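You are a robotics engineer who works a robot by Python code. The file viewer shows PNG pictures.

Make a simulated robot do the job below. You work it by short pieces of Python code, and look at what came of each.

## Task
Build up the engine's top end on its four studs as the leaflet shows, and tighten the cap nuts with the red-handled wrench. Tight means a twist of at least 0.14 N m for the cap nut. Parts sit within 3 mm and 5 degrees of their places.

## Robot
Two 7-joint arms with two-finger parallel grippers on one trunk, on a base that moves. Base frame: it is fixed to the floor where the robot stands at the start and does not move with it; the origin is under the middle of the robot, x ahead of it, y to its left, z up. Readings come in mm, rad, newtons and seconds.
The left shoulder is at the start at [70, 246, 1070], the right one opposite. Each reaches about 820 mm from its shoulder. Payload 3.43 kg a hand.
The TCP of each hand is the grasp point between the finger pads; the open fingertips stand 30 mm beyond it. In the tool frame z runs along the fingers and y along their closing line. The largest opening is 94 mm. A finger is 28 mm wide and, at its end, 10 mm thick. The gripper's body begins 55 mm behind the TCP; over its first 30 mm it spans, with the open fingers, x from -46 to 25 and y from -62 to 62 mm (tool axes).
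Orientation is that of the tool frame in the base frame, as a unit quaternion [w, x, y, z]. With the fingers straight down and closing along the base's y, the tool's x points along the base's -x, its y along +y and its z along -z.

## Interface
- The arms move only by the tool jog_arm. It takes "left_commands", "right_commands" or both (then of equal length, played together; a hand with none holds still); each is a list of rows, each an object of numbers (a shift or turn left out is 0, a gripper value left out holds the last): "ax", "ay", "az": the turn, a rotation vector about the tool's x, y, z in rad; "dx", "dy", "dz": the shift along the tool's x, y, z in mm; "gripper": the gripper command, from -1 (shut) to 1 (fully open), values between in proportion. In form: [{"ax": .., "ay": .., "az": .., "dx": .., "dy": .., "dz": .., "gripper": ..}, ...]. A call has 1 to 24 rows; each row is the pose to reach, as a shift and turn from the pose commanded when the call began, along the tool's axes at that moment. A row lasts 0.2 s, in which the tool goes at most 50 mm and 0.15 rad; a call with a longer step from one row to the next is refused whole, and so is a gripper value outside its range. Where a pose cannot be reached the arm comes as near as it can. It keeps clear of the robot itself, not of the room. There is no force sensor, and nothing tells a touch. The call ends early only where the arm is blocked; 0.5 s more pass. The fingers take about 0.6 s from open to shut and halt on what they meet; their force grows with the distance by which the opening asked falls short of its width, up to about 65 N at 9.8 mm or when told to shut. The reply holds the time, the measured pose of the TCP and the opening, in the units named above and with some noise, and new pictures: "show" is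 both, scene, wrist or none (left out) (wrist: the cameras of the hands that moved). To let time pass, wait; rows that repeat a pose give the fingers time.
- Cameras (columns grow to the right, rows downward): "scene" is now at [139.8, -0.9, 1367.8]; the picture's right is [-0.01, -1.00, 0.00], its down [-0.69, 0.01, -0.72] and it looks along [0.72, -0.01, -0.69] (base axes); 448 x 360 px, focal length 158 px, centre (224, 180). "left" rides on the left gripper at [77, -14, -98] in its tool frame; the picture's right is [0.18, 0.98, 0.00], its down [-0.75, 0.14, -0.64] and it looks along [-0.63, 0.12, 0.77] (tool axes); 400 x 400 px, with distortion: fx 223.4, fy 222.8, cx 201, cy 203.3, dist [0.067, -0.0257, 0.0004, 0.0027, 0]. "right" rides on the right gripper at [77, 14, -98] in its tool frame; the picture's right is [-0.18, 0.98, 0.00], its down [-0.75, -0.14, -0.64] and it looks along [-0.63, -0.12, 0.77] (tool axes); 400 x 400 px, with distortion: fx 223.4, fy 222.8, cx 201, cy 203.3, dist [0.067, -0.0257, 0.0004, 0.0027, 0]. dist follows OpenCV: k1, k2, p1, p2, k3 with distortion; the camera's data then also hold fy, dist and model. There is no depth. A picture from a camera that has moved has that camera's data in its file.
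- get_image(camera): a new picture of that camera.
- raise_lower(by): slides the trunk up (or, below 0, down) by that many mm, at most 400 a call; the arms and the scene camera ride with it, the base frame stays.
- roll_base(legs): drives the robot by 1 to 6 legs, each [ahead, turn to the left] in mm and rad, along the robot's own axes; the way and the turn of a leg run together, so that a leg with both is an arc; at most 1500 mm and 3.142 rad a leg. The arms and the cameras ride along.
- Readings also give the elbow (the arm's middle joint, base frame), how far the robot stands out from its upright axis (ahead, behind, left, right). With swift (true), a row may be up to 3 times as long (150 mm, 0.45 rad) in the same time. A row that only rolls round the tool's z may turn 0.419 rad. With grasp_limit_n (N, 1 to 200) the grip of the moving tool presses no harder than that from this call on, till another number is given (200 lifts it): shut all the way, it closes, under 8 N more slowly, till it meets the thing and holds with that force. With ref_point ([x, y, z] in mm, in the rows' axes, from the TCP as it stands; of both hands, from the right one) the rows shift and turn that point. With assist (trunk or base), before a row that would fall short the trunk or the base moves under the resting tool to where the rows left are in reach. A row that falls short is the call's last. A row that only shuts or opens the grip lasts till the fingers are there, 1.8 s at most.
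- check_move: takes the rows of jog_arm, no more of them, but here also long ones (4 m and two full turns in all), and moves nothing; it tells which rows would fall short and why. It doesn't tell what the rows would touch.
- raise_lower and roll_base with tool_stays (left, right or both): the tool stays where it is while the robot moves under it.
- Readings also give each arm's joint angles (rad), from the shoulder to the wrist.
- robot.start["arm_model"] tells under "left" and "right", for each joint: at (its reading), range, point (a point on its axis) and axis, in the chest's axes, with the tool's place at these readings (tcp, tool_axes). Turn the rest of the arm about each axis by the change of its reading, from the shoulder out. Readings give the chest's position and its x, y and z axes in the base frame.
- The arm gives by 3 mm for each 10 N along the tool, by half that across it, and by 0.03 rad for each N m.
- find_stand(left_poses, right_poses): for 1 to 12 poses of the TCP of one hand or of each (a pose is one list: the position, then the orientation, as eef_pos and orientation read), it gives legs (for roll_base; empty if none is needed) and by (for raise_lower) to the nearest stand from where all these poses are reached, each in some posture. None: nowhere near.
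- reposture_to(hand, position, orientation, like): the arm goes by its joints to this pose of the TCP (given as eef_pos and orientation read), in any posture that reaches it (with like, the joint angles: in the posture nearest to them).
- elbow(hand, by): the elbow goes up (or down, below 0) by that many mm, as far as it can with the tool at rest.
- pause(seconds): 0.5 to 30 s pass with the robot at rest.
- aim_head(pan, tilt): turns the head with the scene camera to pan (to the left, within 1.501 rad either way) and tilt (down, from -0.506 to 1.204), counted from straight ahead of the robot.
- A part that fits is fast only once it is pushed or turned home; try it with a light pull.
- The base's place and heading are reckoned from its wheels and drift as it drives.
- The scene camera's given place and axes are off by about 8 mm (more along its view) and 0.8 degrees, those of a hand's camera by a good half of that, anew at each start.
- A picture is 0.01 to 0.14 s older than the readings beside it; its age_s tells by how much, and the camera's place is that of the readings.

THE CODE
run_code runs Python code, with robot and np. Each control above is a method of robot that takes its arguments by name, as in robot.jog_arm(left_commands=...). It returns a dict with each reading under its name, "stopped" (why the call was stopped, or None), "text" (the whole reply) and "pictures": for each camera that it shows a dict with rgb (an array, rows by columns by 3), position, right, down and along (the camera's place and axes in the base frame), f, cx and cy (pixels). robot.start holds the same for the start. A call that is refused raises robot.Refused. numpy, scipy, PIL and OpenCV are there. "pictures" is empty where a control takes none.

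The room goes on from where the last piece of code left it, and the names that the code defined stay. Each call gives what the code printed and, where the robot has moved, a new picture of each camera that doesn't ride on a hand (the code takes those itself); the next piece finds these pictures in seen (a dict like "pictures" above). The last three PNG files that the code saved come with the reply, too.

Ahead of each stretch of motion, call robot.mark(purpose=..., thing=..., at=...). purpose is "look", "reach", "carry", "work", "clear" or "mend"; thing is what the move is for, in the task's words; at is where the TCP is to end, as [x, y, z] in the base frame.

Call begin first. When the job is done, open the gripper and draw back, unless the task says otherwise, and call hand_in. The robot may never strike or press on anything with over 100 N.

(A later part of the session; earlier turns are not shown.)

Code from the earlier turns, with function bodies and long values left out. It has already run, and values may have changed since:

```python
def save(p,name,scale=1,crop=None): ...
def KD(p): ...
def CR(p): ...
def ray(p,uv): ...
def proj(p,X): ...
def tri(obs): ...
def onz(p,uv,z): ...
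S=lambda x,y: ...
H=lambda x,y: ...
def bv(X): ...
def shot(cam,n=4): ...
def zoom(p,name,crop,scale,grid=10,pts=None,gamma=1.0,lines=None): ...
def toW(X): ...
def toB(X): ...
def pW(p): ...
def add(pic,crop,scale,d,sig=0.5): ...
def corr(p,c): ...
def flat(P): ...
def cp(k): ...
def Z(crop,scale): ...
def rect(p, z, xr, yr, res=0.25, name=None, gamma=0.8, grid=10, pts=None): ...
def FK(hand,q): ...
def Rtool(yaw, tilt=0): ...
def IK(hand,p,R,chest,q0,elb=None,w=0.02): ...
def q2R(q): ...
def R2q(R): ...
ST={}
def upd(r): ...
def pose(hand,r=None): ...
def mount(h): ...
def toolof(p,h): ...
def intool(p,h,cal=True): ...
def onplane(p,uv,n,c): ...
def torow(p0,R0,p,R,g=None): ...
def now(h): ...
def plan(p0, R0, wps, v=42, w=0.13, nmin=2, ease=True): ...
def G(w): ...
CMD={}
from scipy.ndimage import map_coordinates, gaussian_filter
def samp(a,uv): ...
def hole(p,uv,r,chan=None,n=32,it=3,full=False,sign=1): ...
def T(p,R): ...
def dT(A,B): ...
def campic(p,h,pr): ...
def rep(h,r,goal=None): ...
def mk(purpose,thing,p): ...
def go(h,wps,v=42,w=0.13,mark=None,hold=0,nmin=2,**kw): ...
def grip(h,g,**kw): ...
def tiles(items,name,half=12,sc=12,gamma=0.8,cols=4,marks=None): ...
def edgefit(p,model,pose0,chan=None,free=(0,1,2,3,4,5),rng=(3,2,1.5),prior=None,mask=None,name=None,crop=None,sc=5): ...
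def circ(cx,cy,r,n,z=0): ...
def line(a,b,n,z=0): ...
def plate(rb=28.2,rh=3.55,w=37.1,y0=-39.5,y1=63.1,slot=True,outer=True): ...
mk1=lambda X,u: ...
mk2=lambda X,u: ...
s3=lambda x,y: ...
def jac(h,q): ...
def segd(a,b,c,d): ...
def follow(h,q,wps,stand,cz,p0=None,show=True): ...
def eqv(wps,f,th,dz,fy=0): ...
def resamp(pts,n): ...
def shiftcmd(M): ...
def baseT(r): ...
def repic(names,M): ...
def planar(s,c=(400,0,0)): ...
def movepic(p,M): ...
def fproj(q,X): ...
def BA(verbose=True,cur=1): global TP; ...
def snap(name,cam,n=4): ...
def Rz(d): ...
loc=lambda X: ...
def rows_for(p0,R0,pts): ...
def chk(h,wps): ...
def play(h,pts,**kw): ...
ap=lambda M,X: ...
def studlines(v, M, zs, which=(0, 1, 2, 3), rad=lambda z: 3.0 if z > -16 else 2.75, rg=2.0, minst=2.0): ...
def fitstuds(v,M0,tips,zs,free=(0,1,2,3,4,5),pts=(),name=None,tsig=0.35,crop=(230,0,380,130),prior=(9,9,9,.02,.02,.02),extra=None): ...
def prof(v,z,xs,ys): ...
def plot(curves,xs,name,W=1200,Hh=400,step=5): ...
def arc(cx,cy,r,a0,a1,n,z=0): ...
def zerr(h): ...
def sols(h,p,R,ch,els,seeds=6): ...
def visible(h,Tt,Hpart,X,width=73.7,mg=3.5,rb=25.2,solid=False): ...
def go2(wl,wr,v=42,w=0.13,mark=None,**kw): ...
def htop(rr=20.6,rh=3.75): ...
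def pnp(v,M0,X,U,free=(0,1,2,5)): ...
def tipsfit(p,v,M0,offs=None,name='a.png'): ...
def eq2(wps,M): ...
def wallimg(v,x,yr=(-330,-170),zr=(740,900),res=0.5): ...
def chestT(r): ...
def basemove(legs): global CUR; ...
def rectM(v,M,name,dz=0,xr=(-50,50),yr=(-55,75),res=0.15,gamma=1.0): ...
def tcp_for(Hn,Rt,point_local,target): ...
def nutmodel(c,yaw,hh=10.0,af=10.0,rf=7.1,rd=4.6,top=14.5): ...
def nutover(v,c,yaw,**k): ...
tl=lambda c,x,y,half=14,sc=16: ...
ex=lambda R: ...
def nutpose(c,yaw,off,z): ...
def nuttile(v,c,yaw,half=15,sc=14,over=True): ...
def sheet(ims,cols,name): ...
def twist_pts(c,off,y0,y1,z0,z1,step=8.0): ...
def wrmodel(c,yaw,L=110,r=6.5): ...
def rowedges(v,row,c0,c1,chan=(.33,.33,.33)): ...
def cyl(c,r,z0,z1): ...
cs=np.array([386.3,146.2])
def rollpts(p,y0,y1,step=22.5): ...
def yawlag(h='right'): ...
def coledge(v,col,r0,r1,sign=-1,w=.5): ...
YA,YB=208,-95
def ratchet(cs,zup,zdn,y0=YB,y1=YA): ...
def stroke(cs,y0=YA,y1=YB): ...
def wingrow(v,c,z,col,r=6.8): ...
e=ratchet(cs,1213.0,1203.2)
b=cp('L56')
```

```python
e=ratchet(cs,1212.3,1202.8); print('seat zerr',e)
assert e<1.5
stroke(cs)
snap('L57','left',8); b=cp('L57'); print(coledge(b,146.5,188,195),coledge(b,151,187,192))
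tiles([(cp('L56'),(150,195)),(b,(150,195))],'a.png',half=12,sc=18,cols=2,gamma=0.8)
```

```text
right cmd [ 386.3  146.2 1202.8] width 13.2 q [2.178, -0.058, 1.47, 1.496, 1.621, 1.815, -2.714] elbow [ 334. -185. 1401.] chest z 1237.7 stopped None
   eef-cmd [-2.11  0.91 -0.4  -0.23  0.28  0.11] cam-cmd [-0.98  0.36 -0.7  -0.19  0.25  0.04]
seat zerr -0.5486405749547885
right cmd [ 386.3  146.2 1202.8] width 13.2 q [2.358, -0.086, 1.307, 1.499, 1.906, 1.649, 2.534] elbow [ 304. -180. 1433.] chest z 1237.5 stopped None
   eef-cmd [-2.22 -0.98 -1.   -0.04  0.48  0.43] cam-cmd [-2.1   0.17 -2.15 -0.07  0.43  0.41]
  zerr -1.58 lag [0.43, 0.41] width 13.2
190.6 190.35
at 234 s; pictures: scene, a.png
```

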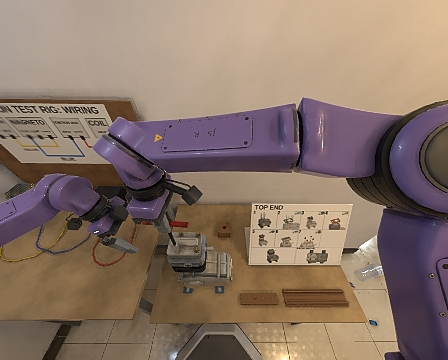

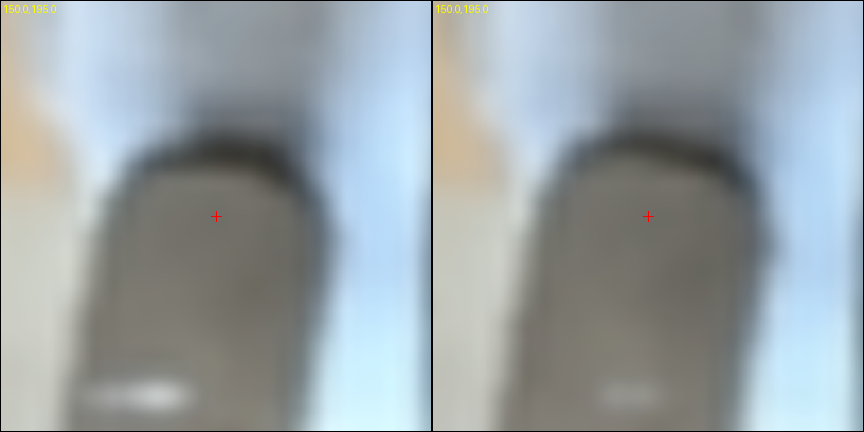

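```python
def feel(cs,y,yend,step=30,wlim=13.9,llim=1.0):
    z=CMD['right'][0][2]; mk('work','cap nut',np.r_[cs,z])
    while y>yend+0.5:
        y1=max(y-step,yend); p=np.r_[cs,z]
        r=upd(robot.jog_arm(right_commands=rows_for(*CMD['right'],[(p,Rtool((y+y1)/2)),(p,Rtool(y1))]))); CMD['right']=(p,Rtool(y1)); y=y1
        lg=yawlag(); print('  yaw',y,'lag',lg,'width',ST['right_width'],'zerr',round(zerr('right'),1),r['stopped'])
        if r['stopped'] or ST['right_width']>wlim or np.mean(lg)>llim: return y,True
    return y,False
e=ratchet(cs,1211.6,1202.2); print('seat zerr',e)
assert e<1.5
stroke(cs,208,88)
if ST['right_width']<13.9 and np.mean(yawlag())<1.0: yy,hit=feel(cs,88,-95,step=30.5)
snap('L58','left',8); b=cp('L58'); print(coledge(b,146.5,187,195),coledge(b,151,187,192))
snap('R68','right',4); a=cp('R68')
tiles([(cp('L57'),(150,195)),(b,(150,195))],'a.png',half=12,sc=18,cols=2,gamma=0.8)
zoom(a,'b.png',(130,50,270,260),4,gamma=0.8)
```

```text
right cmd [ 386.3  146.2 1202.2] width 13.2 q [2.168, -0.056, 1.477, 1.497, 1.607, 1.824, -2.707] elbow [ 334. -187. 1400.] chest z 1238.7 stopped None
   eef-cmd [-2.51 -1.06  0.   -0.27  0.38 -0.25] cam-cmd [-1.73 -0.69 -0.76 -0.24  0.35 -0.17]
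seat zerr -0.3785253861133242
right cmd [ 386.3  146.2 1202.2] width 13.2 q [2.211, -0.063, 1.436, 1.494, 1.679, 1.782, -0.628] elbow [ 327. -183. 1404.] chest z 1238.3 stopped None
   eef-cmd [-2.42 -0.62 -0.2  -0.22  0.46  0.32] cam-cmd [-0.03 -1.25 -1.07 -0.23  0.42  0.34]
  zerr -0.64 lag [0.32, 0.34] width 13.2
  yaw 57.5 lag [-0.15, -0.03] width 13.2 zerr -0.8 None
  yaw 27.0 lag [0.3, 0.31] width 13.2 zerr -1.0 None
  yaw -3.5 lag [0.21, 0.05] width 13.2 zerr -0.8 None
  yaw -34.0 lag [0.48, 0.44] width 13.2 zerr -0.9 None
  yaw -64.5 lag [0.27, 0.22] width 13.2 zerr -0.8 None
  yaw -95.0 lag [0.2, 0.21] width 13.2 zerr -1.3 None
189.6 189.55
at 246 s; pictures: scene, a.png, b.png
```

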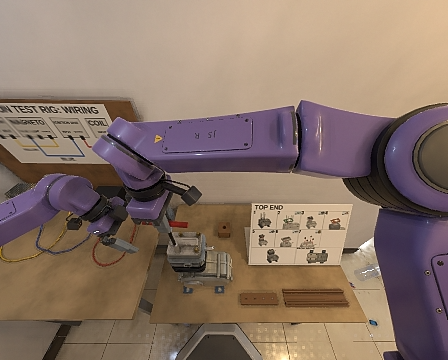

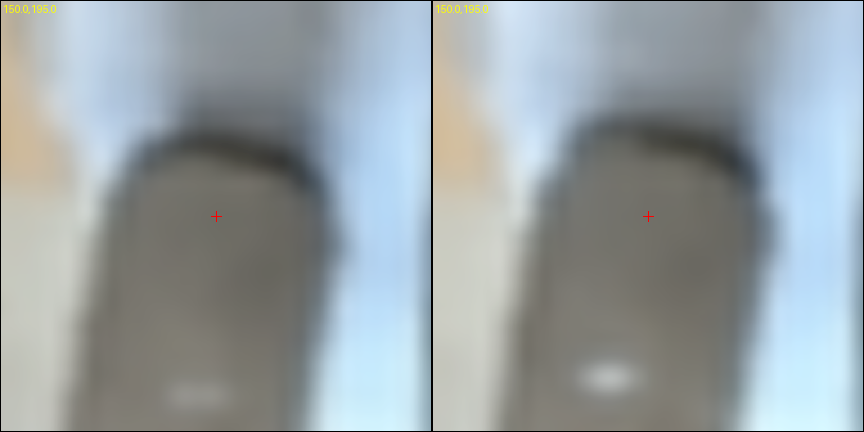

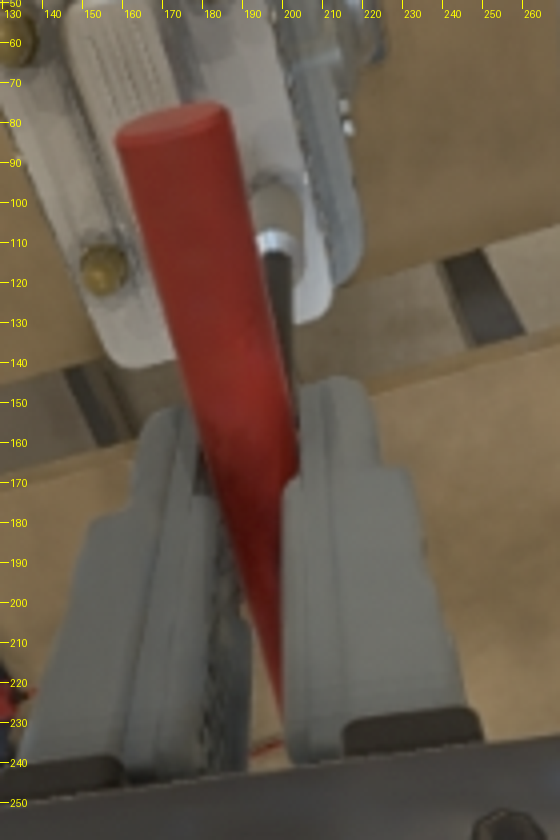

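```python
e=ratchet(cs,1210.8,1201.5); print('seat zerr',e)
assert e<1.5
yy,hit=feel(cs,208,-95,step=30.3)
snap('L59','left',8); b=cp('L59'); print(coledge(b,146.5,186,195),coledge(b,151,186,192))
snap('R69','right',4); a=cp('R69')
tiles([(cp('L58'),(150,195)),(b,(150,195))],'a.png',half=12,sc=18,cols=2,gamma=0.8)
zoom(a,'b.png',(130,50,270,260),4,gamma=0.8)
```

```text
right cmd [ 386.3  146.2 1201.5] width 13.2 q [2.162, -0.052, 1.478, 1.499, 1.604, 1.824, -2.709] elbow [ 335. -186. 1398.] chest z 1237.6 stopped None
   eef-cmd [-2.   -1.44 -0.2  -0.06  0.47 -0.13] cam-cmd [-0.81 -1.55 -0.94 -0.08  0.47 -0.09]
seat zerr -0.5724729298494822
  yaw 177.7 lag [0.06, 0.06] width 13.2 zerr -0.4 None
  yaw 147.39999999999998 lag [0.11, 0.03] width 13.2 zerr -1.4 None
  yaw 117.09999999999998 lag [0.14, 0.17] width 13.2 zerr -1.9 None
  yaw 86.79999999999998 lag [0.12, 0.16] width 13.2 zerr -2.3 None
  yaw 56.499999999999986 lag [0.23, 0.11] width 13.2 zerr -1.4 None
  yaw 26.199999999999985 lag [0.4, 0.29] width 13.2 zerr -1.3 None
  yaw -4.100000000000016 lag [0.24, 0.33] width 13.2 zerr -1.7 None
  yaw -34.40000000000002 lag [0.52, 0.45] width 13.2 zerr -1.7 None
  yaw -64.70000000000002 lag [0.56, 0.54] width 13.3 zerr -2.0 None
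  yaw -95 lag [0.52, 0.39] width 13.3 zerr -1.1 None
189.5 189.35
at 261 s; pictures: scene, a.png, b.png
```

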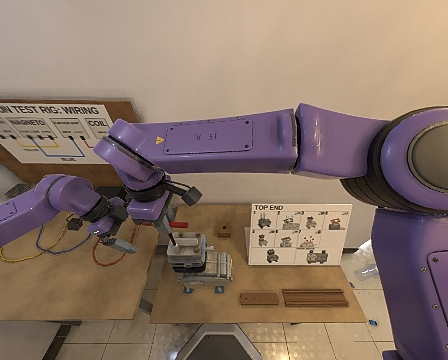

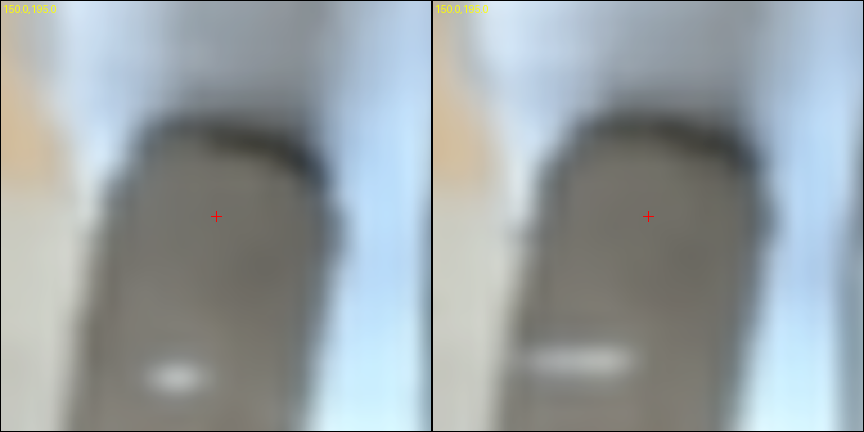

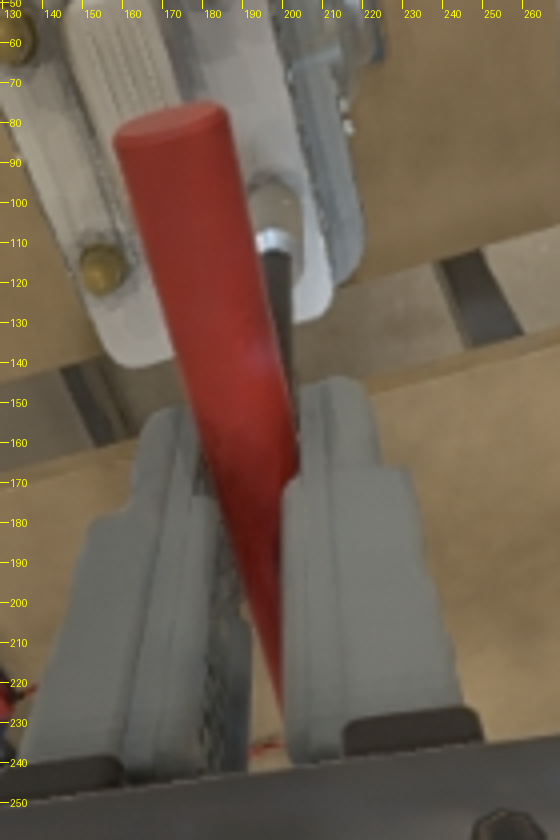

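```python
def handle_ang(v):
    a_=v['rgb'].astype(float); red=(a_[...,0]-a_[...,1])/(a_.sum(2)+10)
    out=[]
    for row in (88,92,96,100,104):
        cl=158.6+(row-85)*0.29; cr=187.3+(row-78)*0.205
        xs=np.arange(cl-14,cr+14,0.05); pr=np.mean([samp(red,np.c_[xs+d*0.25,np.full(len(xs),row+d)]) for d in(-1.5,-.5,.5,1.5)],0)
        g=gaussian_filter(np.gradient(pr),14); out.append((xs[g.argmax()]-cl,xs[g.argmin()]-cr))
    return np.array(out).mean(0)
for k in ['R62','R63','R64','R65','R66','R67','R68','R69']: h=handle_ang(cp(k)); print(k,h.round(2),h.mean().round(2))
```

```text
R62 [-0.13 -0.96] -0.54
R63 [-0.23 -0.59] -0.41
R64 [-0.2  -0.64] -0.42
R65 [-0.04 -0.65] -0.34
R66 [-0.3  -0.85] -0.57
R67 [-0.29 -0.89] -0.59
R68 [ 0.05 -0.78] -0.36
R69 [-0.46 -1.16] -0.81
at 261 s; pictures: none, as the robot has not moved
```

```python
LOG=[]
def feel(cs,y,yend,step=30,wlim=13.9,llim=1.1,hlim=-2.5):
    z=CMD['right'][0][2]; mk('work','cap nut',np.r_[cs,z])
    while y>yend+0.5:
        y1=max(y-step,yend); p=np.r_[cs,z]
        r=upd(robot.jog_arm(right_commands=rows_for(*CMD['right'],[(p,Rtool((y+y1)/2)),(p,Rtool(y1))]))); CMD['right']=(p,Rtool(y1)); y=y1
        lg=yawlag(); snap('tmp','right',2); hg=handle_ang(cp('tmp')).mean()
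        LOG.append((y,np.mean(lg),ST['right_width'],hg))
        print('  yaw',round(y,1),'lag',lg,'width',ST['right_width'],'handle',round(hg,2),'zerr',round(zerr('right'),1),r['stopped'])
        if r['stopped'] or ST['right_width']>wlim or np.mean(lg)>llim or hg<hlim: return y,True
    return y,False
e=ratchet(cs,1210.6,1201.5); print('seat zerr',e)
assert e<1.5
snap('tmp','right',3); print('handle',handle_ang(cp('tmp')).mean())
yy,hit=feel(cs,208,88,step=30)
snap('L60','left',8); b=cp('L60'); print(coledge(b,146.5,186,195),coledge(b,151,186,192))
snap('R70','right',4); a=cp('R70')
tiles([(cp('L59'),(150,195)),(b,(150,195))],'a.png',half=12,sc=18,cols=2,gamma=0.8)
zoom(a,'b.png',(130,50,270,260),4,gamma=0.8)
```

```text
right cmd [ 386.3  146.2 1201.5] width 13.2 q [2.157, -0.056, 1.485, 1.501, 1.593, 1.831, -2.707] elbow [ 334. -182. 1397.] chest z 1237.7 stopped None
   eef-cmd [-2.07 -0.01 -0.2  -0.27  0.38 -0.  ] cam-cmd [-2.46  0.2  -1.41 -0.28  0.38  0.12]
seat zerr -0.8045651767456548
handle 0.27500000000655406
  yaw 178 lag [0.46, 0.47] width 13.3 handle -0.42 zerr -1.2 None
  yaw 148 lag [0.74, 0.61] width 13.3 handle -0.6 zerr -2.0 None
  yaw 118 lag [0.54, 0.54] width 13.4 handle -0.95 zerr -1.8 None
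  yaw 88 lag [1.05, 1.06] width 13.4 handle -1.08 zerr -2.1 None
189.5 188.9
at 269 s; pictures: scene, a.png, b.png
```

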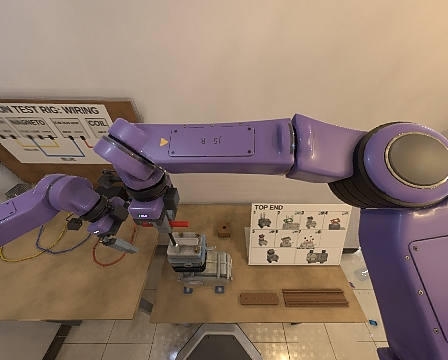

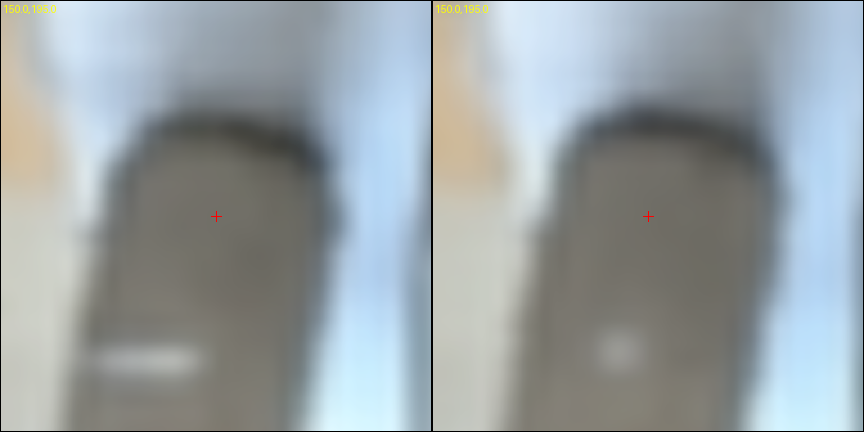

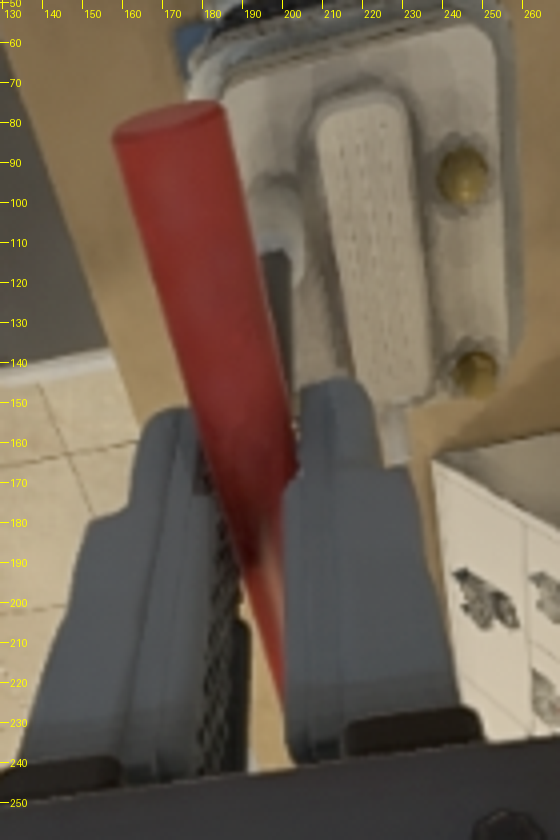

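```python
yy,hit=feel(cs,88,8,step=20,wlim=13.65,llim=1.35,hlim=-2.2)
```

```text
yaw 68 lag [1.51, 1.54] width 21.6 handle -14.71 zerr -1.2 None
at 270 s; pictures: scene
```

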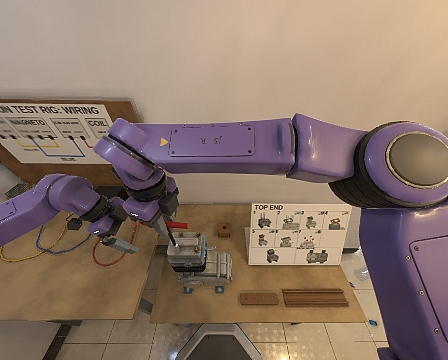

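```python
mk('clear','cap nut',np.r_[cs,1224.])
play('right',[(np.r_[cs,1201.5],Rtool(77)),(np.r_[cs,1201.5],Rtool(86)),(np.r_[cs,1201.5],Rtool(86))])
snap('R71','right',3); print('handle',handle_ang(cp('R71')),ST['right_width'],yawlag())
tiles([(cp('R66'),(197,108)),(cp('R71'),(197,108)),(cp('R66'),(173,82)),(cp('R71'),(173,82))],'a.png',half=18,sc=12,cols=2,gamma=0.8)
```

```text
right cmd [ 386.3  146.2 1201.5] width 13.3 q [2.194, -0.058, 1.454, 1.499, 1.649, 1.798, -0.588] elbow [ 334. -181. 1402.] chest z 1237.1 stopped None
   eef-cmd [-2.44 -1.35  0.7  -0.12  0.4   0.35] cam-cmd [-2.09 -1.16 -0.94 -0.13  0.28  0.3 ]
handle [ 0.57 -0.66] 13.3 [0.35, 0.3]
at 272 s; pictures: scene, a.png
```

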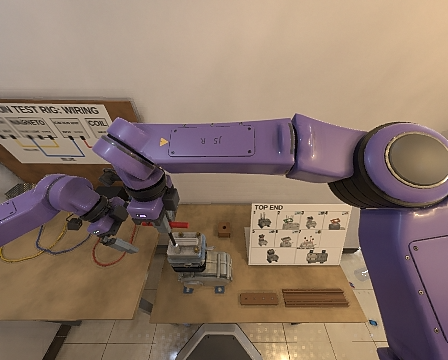

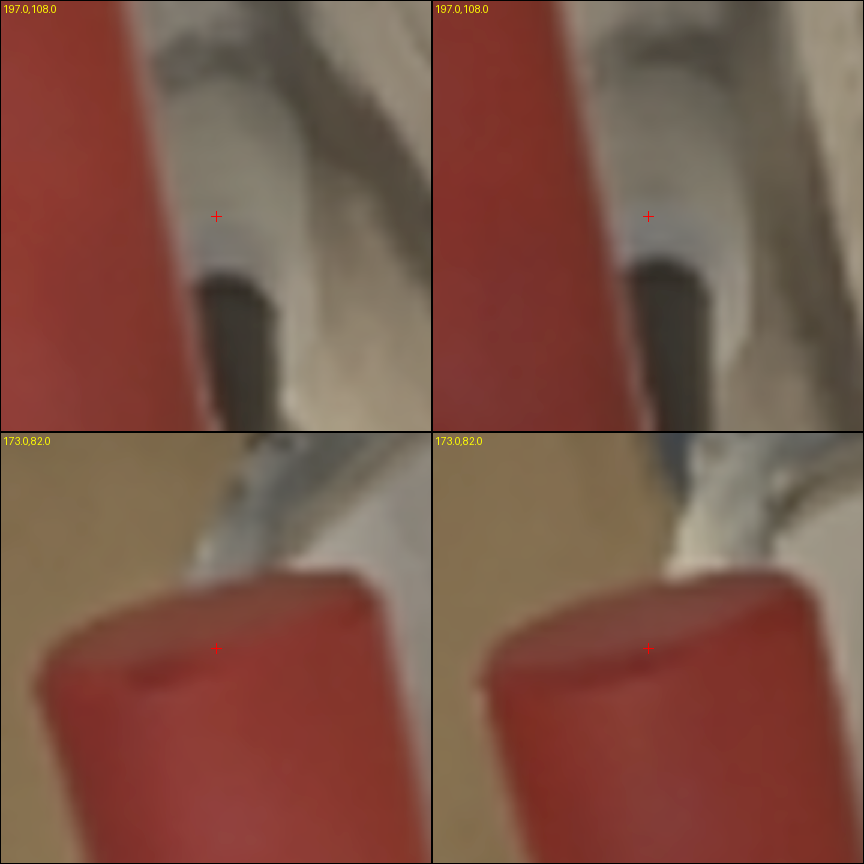

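```python
csB=np.array([438.6,88.0])
mk('clear','cap nut',np.r_[cs,1224.])
pts=[(np.r_[cs,1206.],Rtool(86)),(np.r_[cs,1215.],Rtool(86)),(np.r_[cs,1226.],Rtool(88))]
pts+=plan(np.r_[cs,1226.],Rtool(88),[(np.r_[cs+[10,-11],1232.],Rtool(112)),(np.r_[csB+[-6,7],1230.],Rtool(168)),(np.r_[csB,1223.],Rtool(185))],v=30,w=0.14)
mk('reach','cap nut',np.r_[csB,1223.])
play('right',pts)
snap('R72','right',4); snap('L61','left',8); a=cp('R72'); b=cp('L61')
zoom(b,'b.png',(140,180,210,250),13,gamma=0.8,lines=[fproj(b,x) for x in cyl((437.1,87.3),7.8,1052.7,1100)])
zoom(a,'a.png',(180,82,215,125),20,gamma=0.7,lines=[fproj(a,x) for x in cyl(csB,7.8,1053.7,1093)+cyl(csB,6.8,1034,1035.5)]); print(zerr('right'))
```

```text
right cmd [ 438.6   88.  1223. ] width 13.3 q [2.189, 0.101, 1.421, 1.497, 1.59, 1.888, -2.503] elbow [ 333. -233. 1402.] chest z 1237.1 stopped None
   eef-cmd [-1.58 -0.2  -1.5  -0.29  0.3   0.03] cam-cmd [-2.58  0.1  -1.2  -0.2   0.47  0.16]
-1.3517415752830857
at 276 s; pictures: scene, b.png, a.png
```

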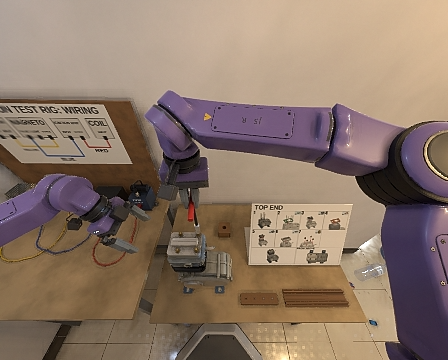

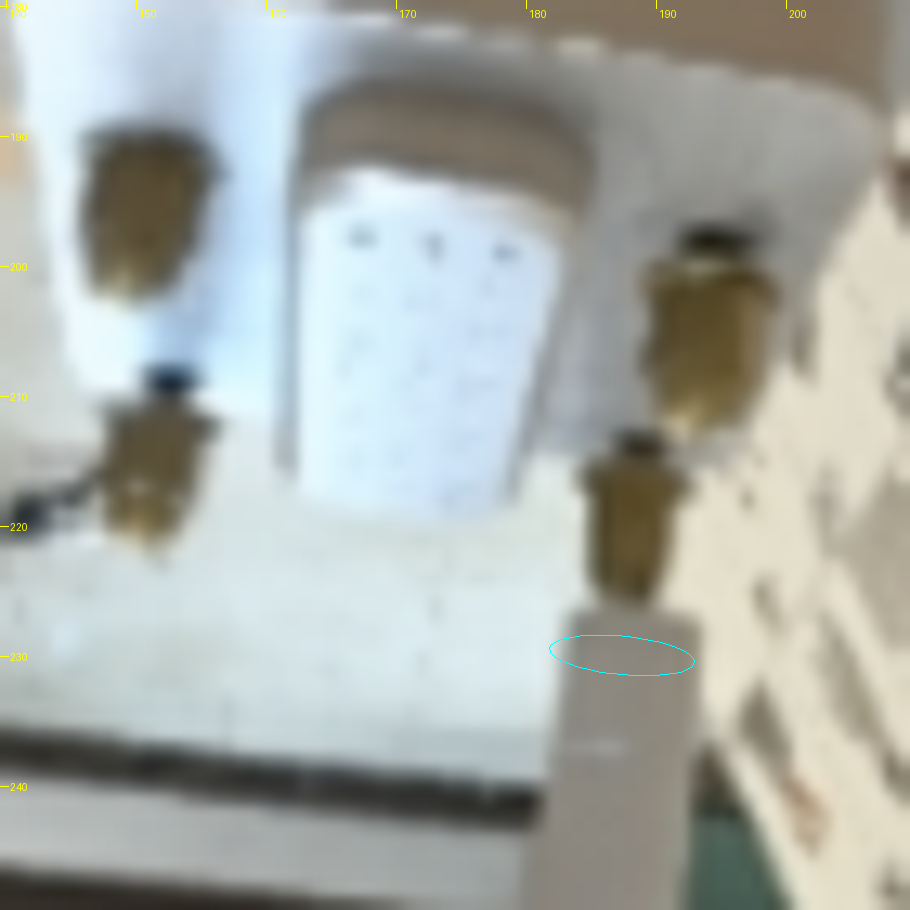

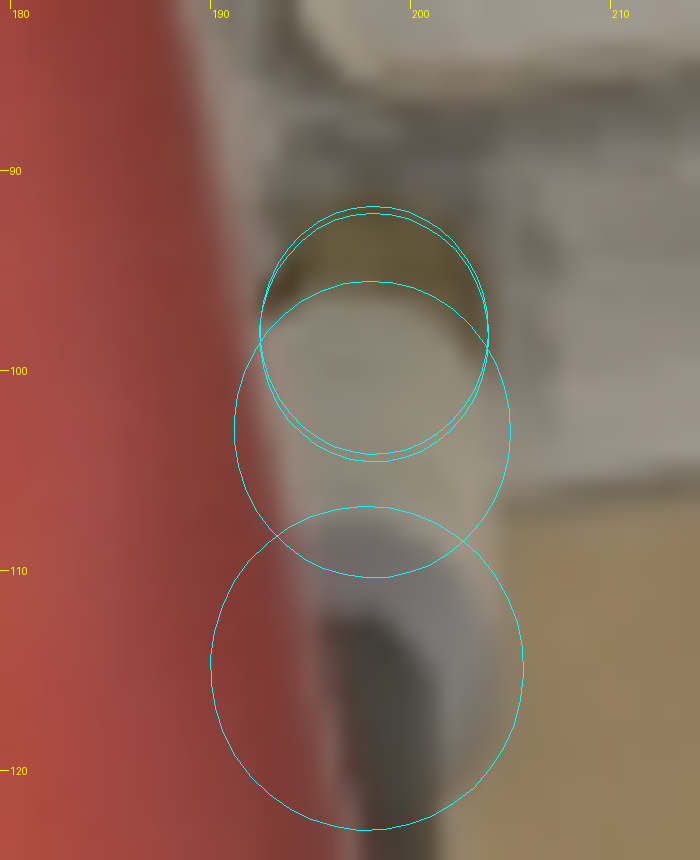

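```python
for k in ['R63','R65','R66','R70','R71','R72']:
    h=handle_ang(cp(k)); print(k,h.round(2),(h[1]-h[0]).round(2))
tiles([(cp('R65'),(197,108)),(cp('R72'),(197,108)),(cp('R65'),(173,82)),(cp('R72'),(173,82))],'a.png',half=18,sc=12,cols=2,gamma=0.8)
b=cp('L61')
for nm,c,col,r0,r1 in [('FL',(385,145.5),146.5,187,193),('FR',(385.1,87.5),148.6,208,213),('BR',(436.7,87.2),185.2,213,218),('BL',(436.8,145.2),190,197,202)]:
    e=coledge(b,col,r0,r1); zs=np.arange(1024,1038.); print(nm,e,np.interp(e,[wingrow(b,c,z,col) for z in zs],zs).round(1))
e=coledge(b,190.5,224,229); zs=np.arange(1040,1060.); print('mouth',e,np.interp(e,[wingrow(b,(437.9,86.2),z,190.5,7.7) for z in zs],zs).round(1))
b0=cp('L49'); e=coledge(b0,142,214,219); zs=np.arange(1050,1070.); print('mouth FL',e,np.interp(e,[wingrow(b0,(384.5,145.5),z,142,7.7) for z in zs],zs).round(1))
```

```text
R63 [-0.23 -0.59] -0.36
R65 [-0.04 -0.65] -0.61
R66 [-0.3  -0.85] -0.55
R70 [-0.64 -1.58] -0.94
R71 [ 0.57 -0.66] -1.23
R72 [1.5 0. ] -1.5
FL 189.35 1028.0
FR 210.1 1032.8
BR 215.0 1032.7
BL 199.5 1032.5
mouth 226.65 1049.2
mouth FL 216.6 1061.6
at 276 s; pictures: a.png
```

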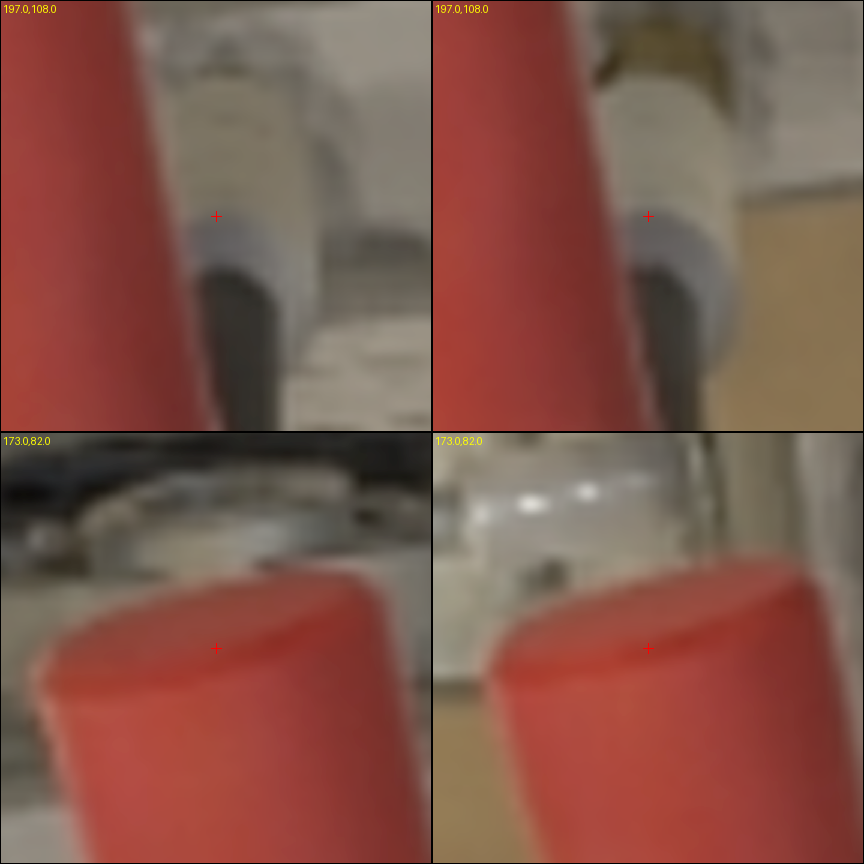

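```python
ECC=np.array([-0.5,-0.9,0.]); OFF=173.8
def ins(cs,yaw): return cs-(Rtool(yaw)@ECC)[:2]
def seat(cs,yaw,nb):
    z=CMD['right'][0][2]; zd=nb+1.7+OFF; ci=ins(cs,yaw); R=Rtool(yaw)
    mk('work','cap nut',np.r_[cs,zd])
    play('right',[(np.r_[ci,z-1],R),(np.r_[ci,nb+12+OFF],R),(np.r_[ci,nb+9+OFF],R),(np.r_[ci,nb+5.5+OFF],R),(np.r_[cs,zd],R)]); return zerr('right')
def ratchet(cs,nb,y0=YB,y1=YA):
    z0=CMD['right'][0][2]; zup=nb+11.5+OFF; zd=nb+1.7+OFF; ci=ins(cs,y1)
    pts=[(np.r_[cs,z0+0.6*(zup-z0)],Rtool(y0)),(np.r_[cs,zup],Rtool(y0))]+rollpts(np.r_[cs,zup],y0,y1)
    pts+=[(np.r_[ci,zup-2.0],Rtool(y1)),(np.r_[ci,(zup-2.0+zd)/2],Rtool(y1)),(np.r_[cs,zd],Rtool(y1))]
    mk('work','cap nut',np.r_[cs,zd]); upd(robot.jog_arm(right_commands=rows_for(*CMD['right'],pts))); CMD['right']=pts[-1]
    assert not ST['stopped'] and 'short' not in ST['text'], ST['text']
    return zerr('right')
def gauge(tag=''):
    snap('tmp','right',2); h=handle_ang(cp('tmp')); lg=np.mean(yawlag())
    print(' ',tag,'lag',round(lg,2),'width',ST['right_width'],'handle',round(h.mean(),2),'hw',round(h[1]-h[0],2),'zerr',round(zerr('right'),1)); return lg,ST['right_width'],h.mean()
def stroke(cs,y0=YA,y1=YB):
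    z=CMD['right'][0][2]; pts=rollpts(np.r_[cs,z],y0,y1); mk('work','cap nut',np.r_[cs,z])
    upd(robot.jog_arm(right_commands=rows_for(*CMD['right'],pts))); CMD['right']=pts[-1]
    assert not ST['stopped'] and 'short' not in ST['text'], ST['text']
    return gauge('yaw %d'%y1)
def nutz(b,nm):
    c,col,r0,r1={'FL':((385,145.5),146.5,187,195),'FR':((385.1,87.5),148.6,205,213),'BR':((436.7,87.2),185.2,210,218),'BL':((436.8,145.2),190,193,202)}[nm]
    e=coledge(b,col,r0,r1); zs=np.arange(1024,1038.); return round(float(np.interp(e,[wingrow(b,c,z,col) for z in zs],zs)),1)
csB=np.array([438.1,88.1]); nb0=1032.7
e=seat(csB,185,nb0); print('seat zerr',e)
assert e<1.8
stroke(csB,185,-95); turned=277
snap('L62','left',8); b=cp('L62'); print(nutz(b,'BR'))
tiles([(cp('L61'),(188,217)),(b,(188,217))],'a.png',half=12,sc=18,cols=2,gamma=0.8)
```

```text
right cmd [ 438.1   88.1 1208.2] width 13.3 q [2.162, 0.106, 1.415, 1.525, 1.581, 1.855, -2.471] elbow [ 339. -232. 1395.] chest z 1237.1 stopped None
   eef-cmd [-1.48  0.42 -1.3  -0.19  0.43  0.14] cam-cmd [-1.46  0.28 -0.93 -0.11  0.62  0.14]
seat zerr -1.113220139537816
  yaw -95 lag 0.48 width 13.3 handle 0.74 hw -1.62 zerr -1.2
1031.8
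at 281 s; pictures: scene, a.png
```

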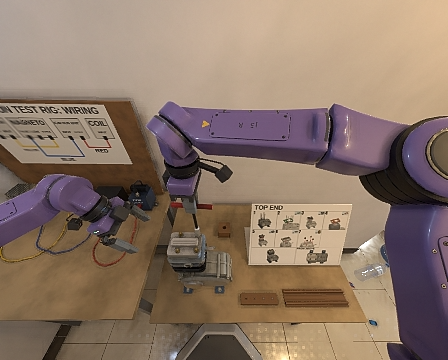

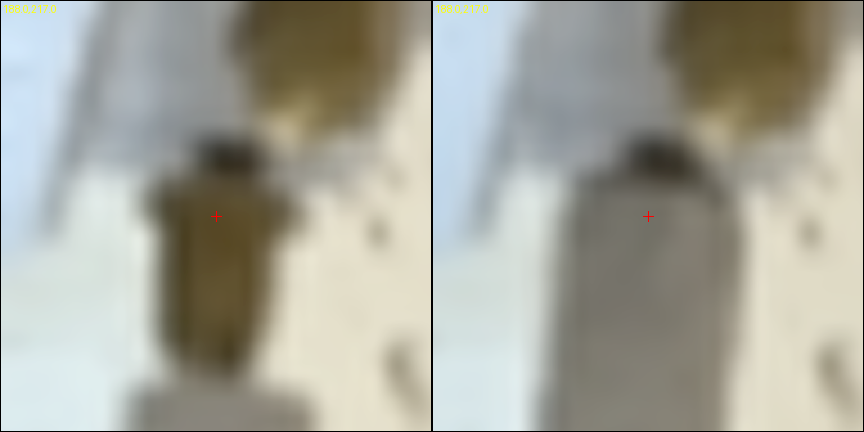

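```python
def rundown(cs,nb0,turned,n):
    for i in range(n):
        e=ratchet(cs,nb0-turned/360); print('seat zerr',round(e,1))
        assert e<1.8
        lg,w,h=stroke(cs); turned+=300
        if lg>0.85 or w>13.5: print('resists'); break
    return turned
turned=rundown(csB,nb0,turned,4); print(turned)
snap('L63','left',8); b=cp('L63'); print(nutz(b,'BR'))
tiles([(cp('L62'),(188,217)),(b,(188,217))],'a.png',half=12,sc=18,cols=2,gamma=0.8)
```

```text
seat zerr -0.5
  yaw -95 lag 0.56 width 13.3 handle 0.72 hw -1.66 zerr -1.6
seat zerr -1.0
  yaw -95 lag 0.32 width 13.3 handle 0.74 hw -1.68 zerr -2.0
seat zerr -0.7
  yaw -95 lag 0.38 width 13.3 handle 0.79 hw -1.7 zerr -1.3
seat zerr -0.7
  yaw -95 lag 0.51 width 13.3 handle 0.75 hw -1.68 zerr -1.4
1477
1028.6
at 313 s; pictures: scene, a.png
```

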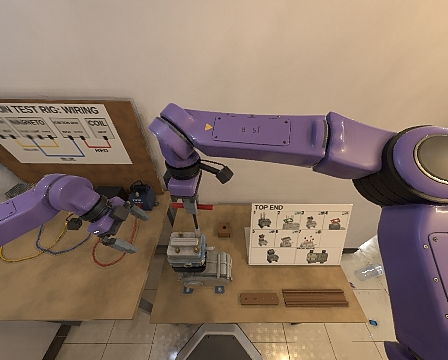

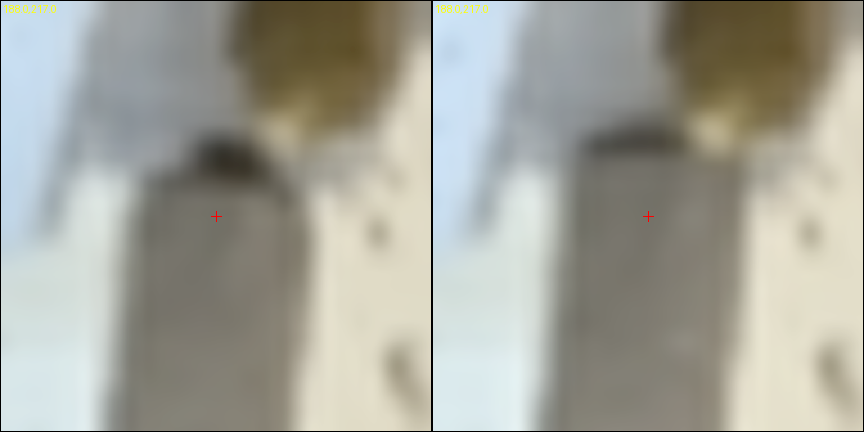

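```python
e=ratchet(csB,nb0-turned/360); print('seat zerr',round(e,1)); assert e<1.8
y=208
for y1 in (28,-33,-95):
    lg,w,h=stroke(csB,y,y1); turned+=y-y1; y=y1
    if lg>0.8 or w>13.45 or h<0.35: print('resists'); break
turned-=3; print(turned,y)
```

```text
seat zerr -1.0
  yaw 28 lag 0.44 width 13.3 handle 0.74 hw -1.72 zerr -0.9
  yaw -33 lag 0.24 width 13.3 handle 0.68 hw -1.87 zerr -0.9
  yaw -95 lag 0.45 width 13.4 handle 0.4 hw -1.64 zerr -1.1
1777 -95
at 323 s; pictures: scene
```

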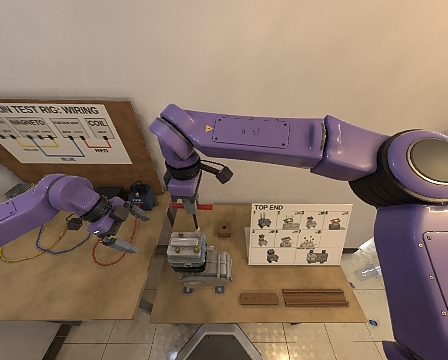

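```python
def finish(cs,y,steps):
    for s in steps:
        lg,w,h=stroke(cs,y,y-s); y-=s
        if lg>0.98 or w>13.9: return y,True
    return y,False
e=ratchet(csB,1028.0); print('seat zerr',round(e,1)); assert e<1.8
gauge('seated')
y,hit=finish(csB,208,[60,35,20,12,12,12,12]); print(y,hit)
```

```text
seat zerr 0.1
  seated lag 0.11 width 13.3 handle 1.49 hw -1.95 zerr 0.1
  yaw 148 lag 0.47 width 13.4 handle 0.65 hw -1.95 zerr 1.1
  yaw 113 lag 1.28 width 15.2 handle -6.47 hw -1.26 zerr 0.2
113 True
at 330 s; pictures: scene
```

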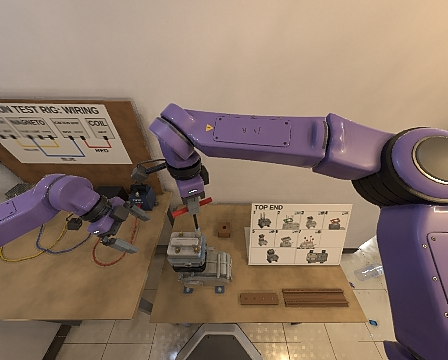

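```python
def hop(cs0,y,yrel,cs1,y1,zh):
    z=CMD['right'][0][2]; ci=ins(cs1,y1)
    mk('clear','cap nut',np.r_[cs0,zh+2])
    play('right',[(np.r_[cs0,z],Rtool(yrel)),(np.r_[cs0,z+2],Rtool(yrel)),(np.r_[cs0,z+10],Rtool(yrel)),(np.r_[cs0,zh+2],Rtool(yrel))])
    d=ci-cs0
    go('right',[(np.r_[cs0+0.25*d,zh+6],Rtool(yrel+0.25*(y1-yrel))),(np.r_[cs0+0.85*d,zh+5],Rtool(yrel+0.85*(y1-yrel))),(np.r_[ci,zh],Rtool(y1))],v=30,w=0.14,mark=('reach','cap nut'))
csR=np.array([386.1,88.5])
hop(csB,113,120,csR,190,1226.)
snap('R73','right',4); snap('L64','left',8); a=cp('R73'); b=cp('L64'); gauge('hover')
zoom(b,'b.png',(135,180,205,250),13,gamma=0.8,lines=[fproj(b,x) for x in cyl((385.1,87.5),7.7,1226-174.5,1100)])
zoom(a,'a.png',(180,82,215,125),20,gamma=0.7,lines=[fproj(a,x) for x in cyl(csR,7.7,1226-173.5,1093)+cyl(csR,6.8,1034,1035.5)])
print([ (n,nutz(b,n)) for n in ('FL','BR','FR','BL')])
```

```text
right cmd [ 438.1   88.1 1228. ] width 13.5 q [2.182, 0.101, 1.442, 1.489, 1.567, 1.913, -1.377] elbow [ 336. -230. 1401.] chest z 1236.6 stopped None
   eef-cmd [-1.09  0.11  1.3  -0.02  0.26  0.17] cam-cmd [-0.55  0.32 -1.94 -0.05  0.23  0.08]
right cmd [ 385.45   89.3  1226.  ] width 13.5 q [2.19, 0.14, 1.513, 1.665, 1.583, 1.892, -2.435] elbow [ 334. -244. 1404.] chest z 1236.6 stopped None
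   eef-cmd [-2.27 -0.61  0.   -0.41  0.26  0.08] cam-cmd [-2.01  0.62 -1.21 -0.36  0.3   0.08]
  hover lag 0.08 width 13.5 handle 1.5 hw -2.19 zerr -0.6
[('FL', 1028.0), ('BR', 1027.2), ('FR', 1032.7), ('BL', 1032.5)]
at 334 s; pictures: scene, b.png, a.png
```

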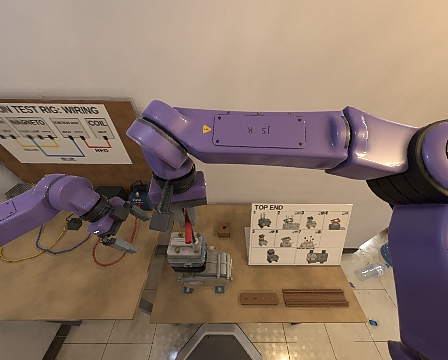

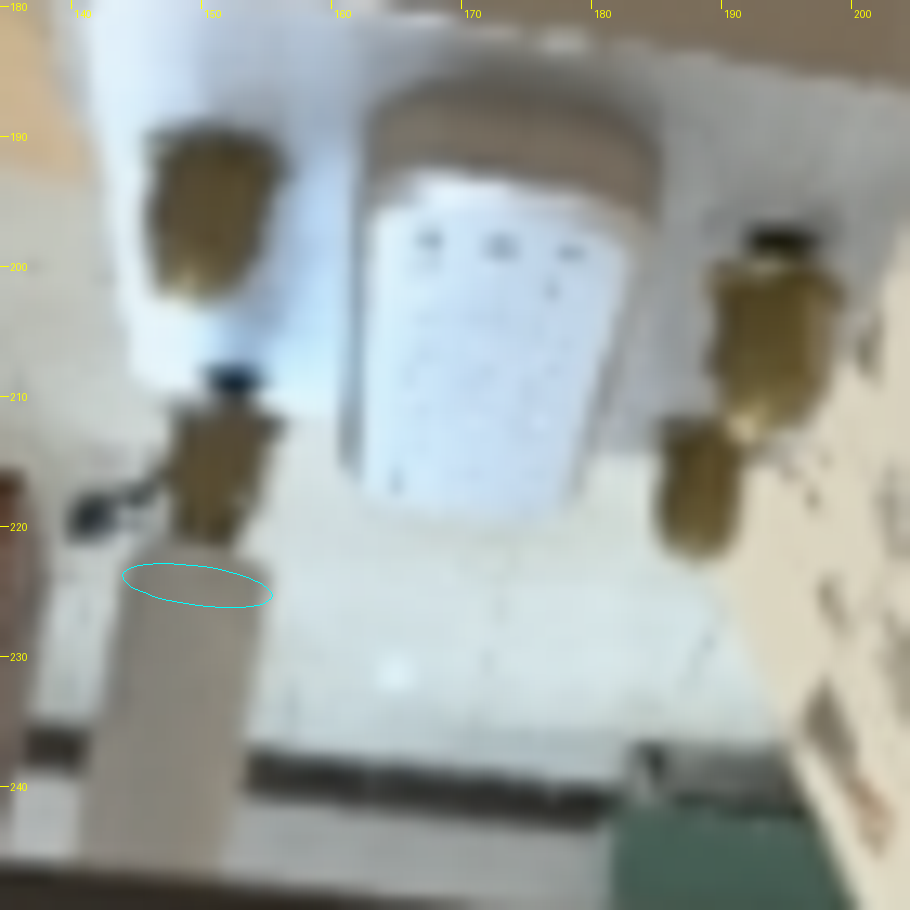

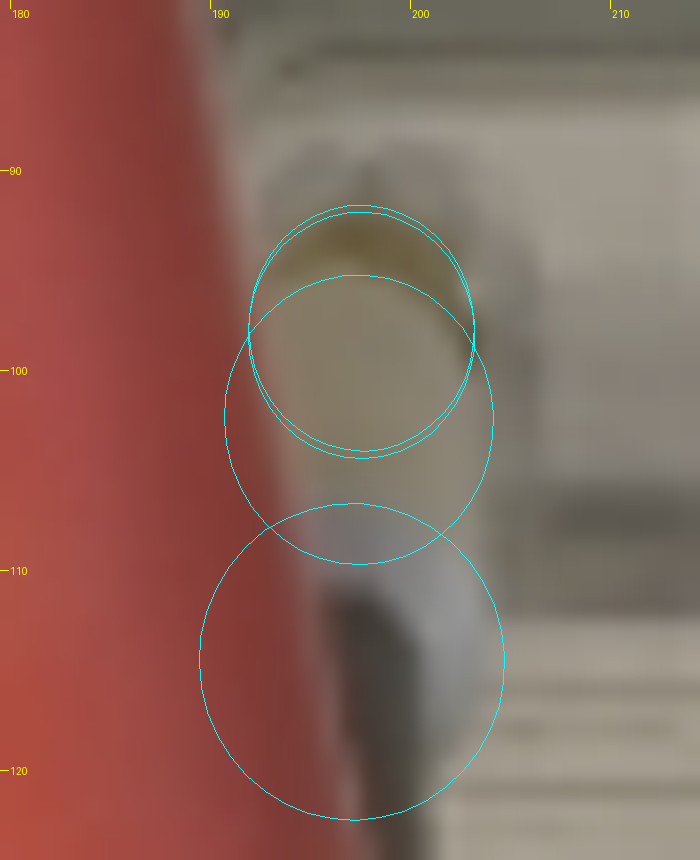

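```python
OFF=176.5; ECC=np.array([-0.2,-0.9,0.]); nb0=1032.7
e=seat(csR,190,nb0); print('seat zerr',e); assert e<2.2
z=CMD['right'][0][2]; R=Rtool(190)
mk('mend','red-handled wrench',np.r_[csR,z-9])
play('right',[(np.r_[csR,z-3],R,-1),(np.r_[csR,z-6.5],R,-1),(np.r_[csR,z-9.5],R,-1)],grasp_limit_n=4)
gauge('slid')
snap('R74','right',4); a=cp('R74')
tiles([(cp('R65'),(197,108)),(a,(197,108)),(cp('R65'),(173,82)),(a,(173,82))],'a.png',half=18,sc=12,cols=2,gamma=0.8)
```

```text
right cmd [ 386.1   88.5 1210.9] width 13.5 q [2.162, 0.141, 1.503, 1.686, 1.571, 1.861, -2.409] elbow [ 336. -242. 1398.] chest z 1236.6 stopped None
   eef-cmd [-0.96  0.19 -0.3  -0.21  0.42  0.2 ] cam-cmd [-0.84  0.99 -1.14 -0.23  0.47  0.02]
seat zerr -0.7195388958298281
right cmd [ 386.1   88.5 1201.4] width 13.8 q [2.15, 0.147, 1.499, 1.7, 1.564, 1.841, -2.391] elbow [ 340. -247. 1395.] chest z 1236.6 stopped None
   eef-cmd [-1.72 -0.42  2.4  -0.05  0.22 -0.03] cam-cmd [-1.06 -0.57  1.89 -0.12  0.45  0.01]
  slid lag -0.01 width 13.8 handle -0.26 hw -0.55 zerr 2.1
at 336 s; pictures: scene, a.png
```

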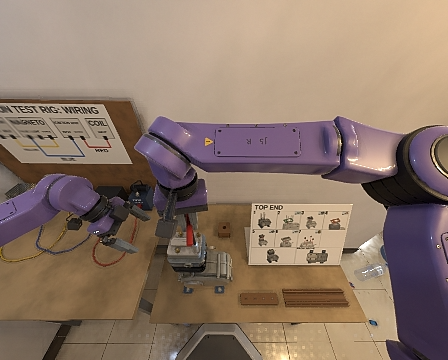

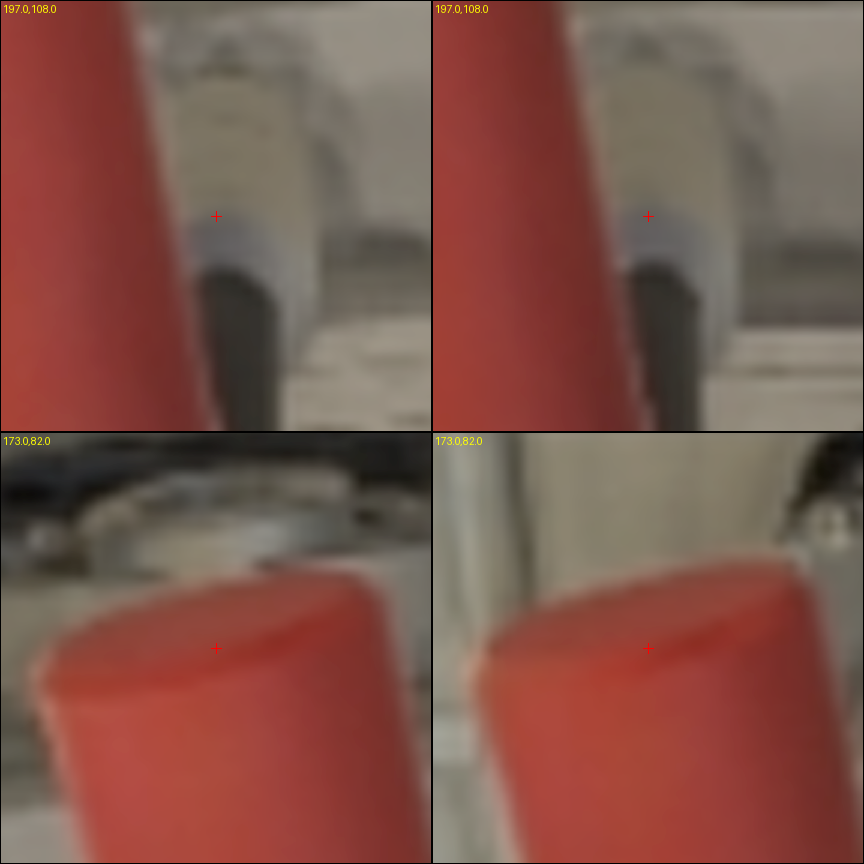

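```python
OFF=171.0; ECC=np.array([0,-0.6,0.])
mk('work','cap nut',np.r_[csR,nb0+1.7+OFF])
p=np.r_[csR,nb0+1.7+OFF]
play('right',[(p,Rtool(190),-1)]+[(x[0],x[1],-1) for x in rollpts(p,190,-95)],grasp_limit_n=20)
gauge('yaw -95'); turned=282
turned=rundown(csR,nb0,turned,4); print(turned)
snap('L65','left',8); b=cp('L65'); print(nutz(b,'FR'))
tiles([(cp('L64'),(152,212)),(b,(152,212))],'a.png',half=12,sc=18,cols=2,gamma=0.8)
```

```text
right cmd [ 386.1   88.5 1205.4] width 13.5 q [2.161, 0.147, 1.496, 1.703, 1.569, 1.841, 2.581] elbow [ 339. -245. 1394.] chest z 1236.5 stopped None
   eef-cmd [-2.68 -1.09 -1.4  -0.41  0.05  0.2 ] cam-cmd [-0.5  -0.91 -1.48 -0.36  0.01  0.1 ]
  yaw -95 lag 0.15 width 13.5 handle -0.37 hw -0.62 zerr -1.4
seat zerr -0.9
  yaw -95 lag 0.38 width 13.5 handle -0.34 hw -0.6 zerr -1.3
seat zerr -0.7
  yaw -95 lag 0.54 width 13.5 handle -0.31 hw -0.63 zerr -1.6
seat zerr -0.5
  yaw -95 lag 0.52 width 13.5 handle -0.3 hw -0.64 zerr -1.8
seat zerr -0.6
  yaw -95 lag 0.54 width 13.5 handle -0.26 hw -0.68 zerr 0.1
1482
1028.4
at 372 s; pictures: scene, a.png
```

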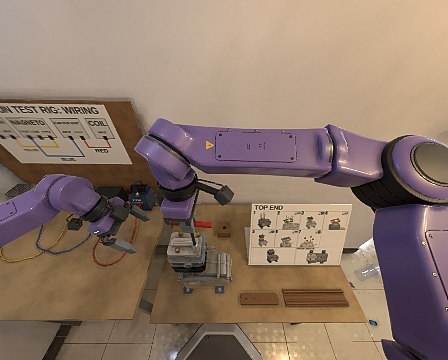

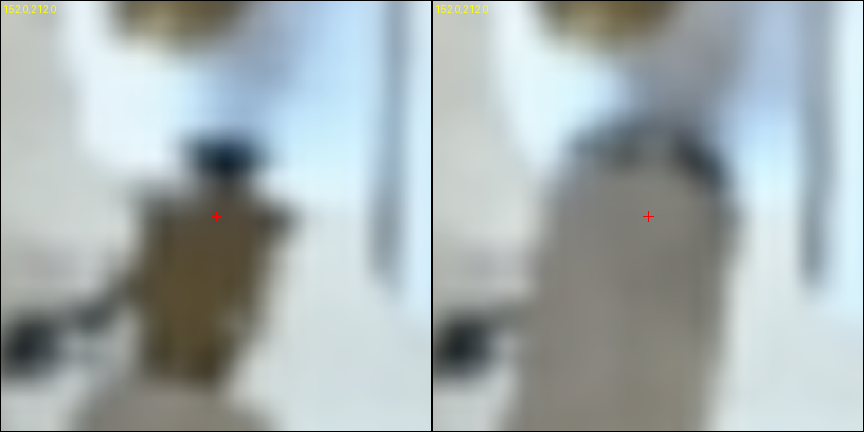

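```python
h0=-0.3
e=ratchet(csR,nb0-turned/360); print('seat zerr',round(e,1)); assert e<1.8
y=208
for y1 in (28,-38,-95):
    lg,w,h=stroke(csR,y,y1); turned+=y-y1; y=y1
    if lg>0.85 or w>13.75 or h<h0-0.45: print('resists'); break
turned-=3; print(turned,y)
```

```text
seat zerr -0.8
  yaw 28 lag 0.64 width 13.4 handle -0.15 hw -0.91 zerr -1.1
  yaw -38 lag 0.18 width 13.5 handle 0.01 hw -0.99 zerr -1.1
  yaw -95 lag 0.56 width 13.5 handle -0.06 hw -0.77 zerr -0.9
1782 -95
at 381 s; pictures: scene
```

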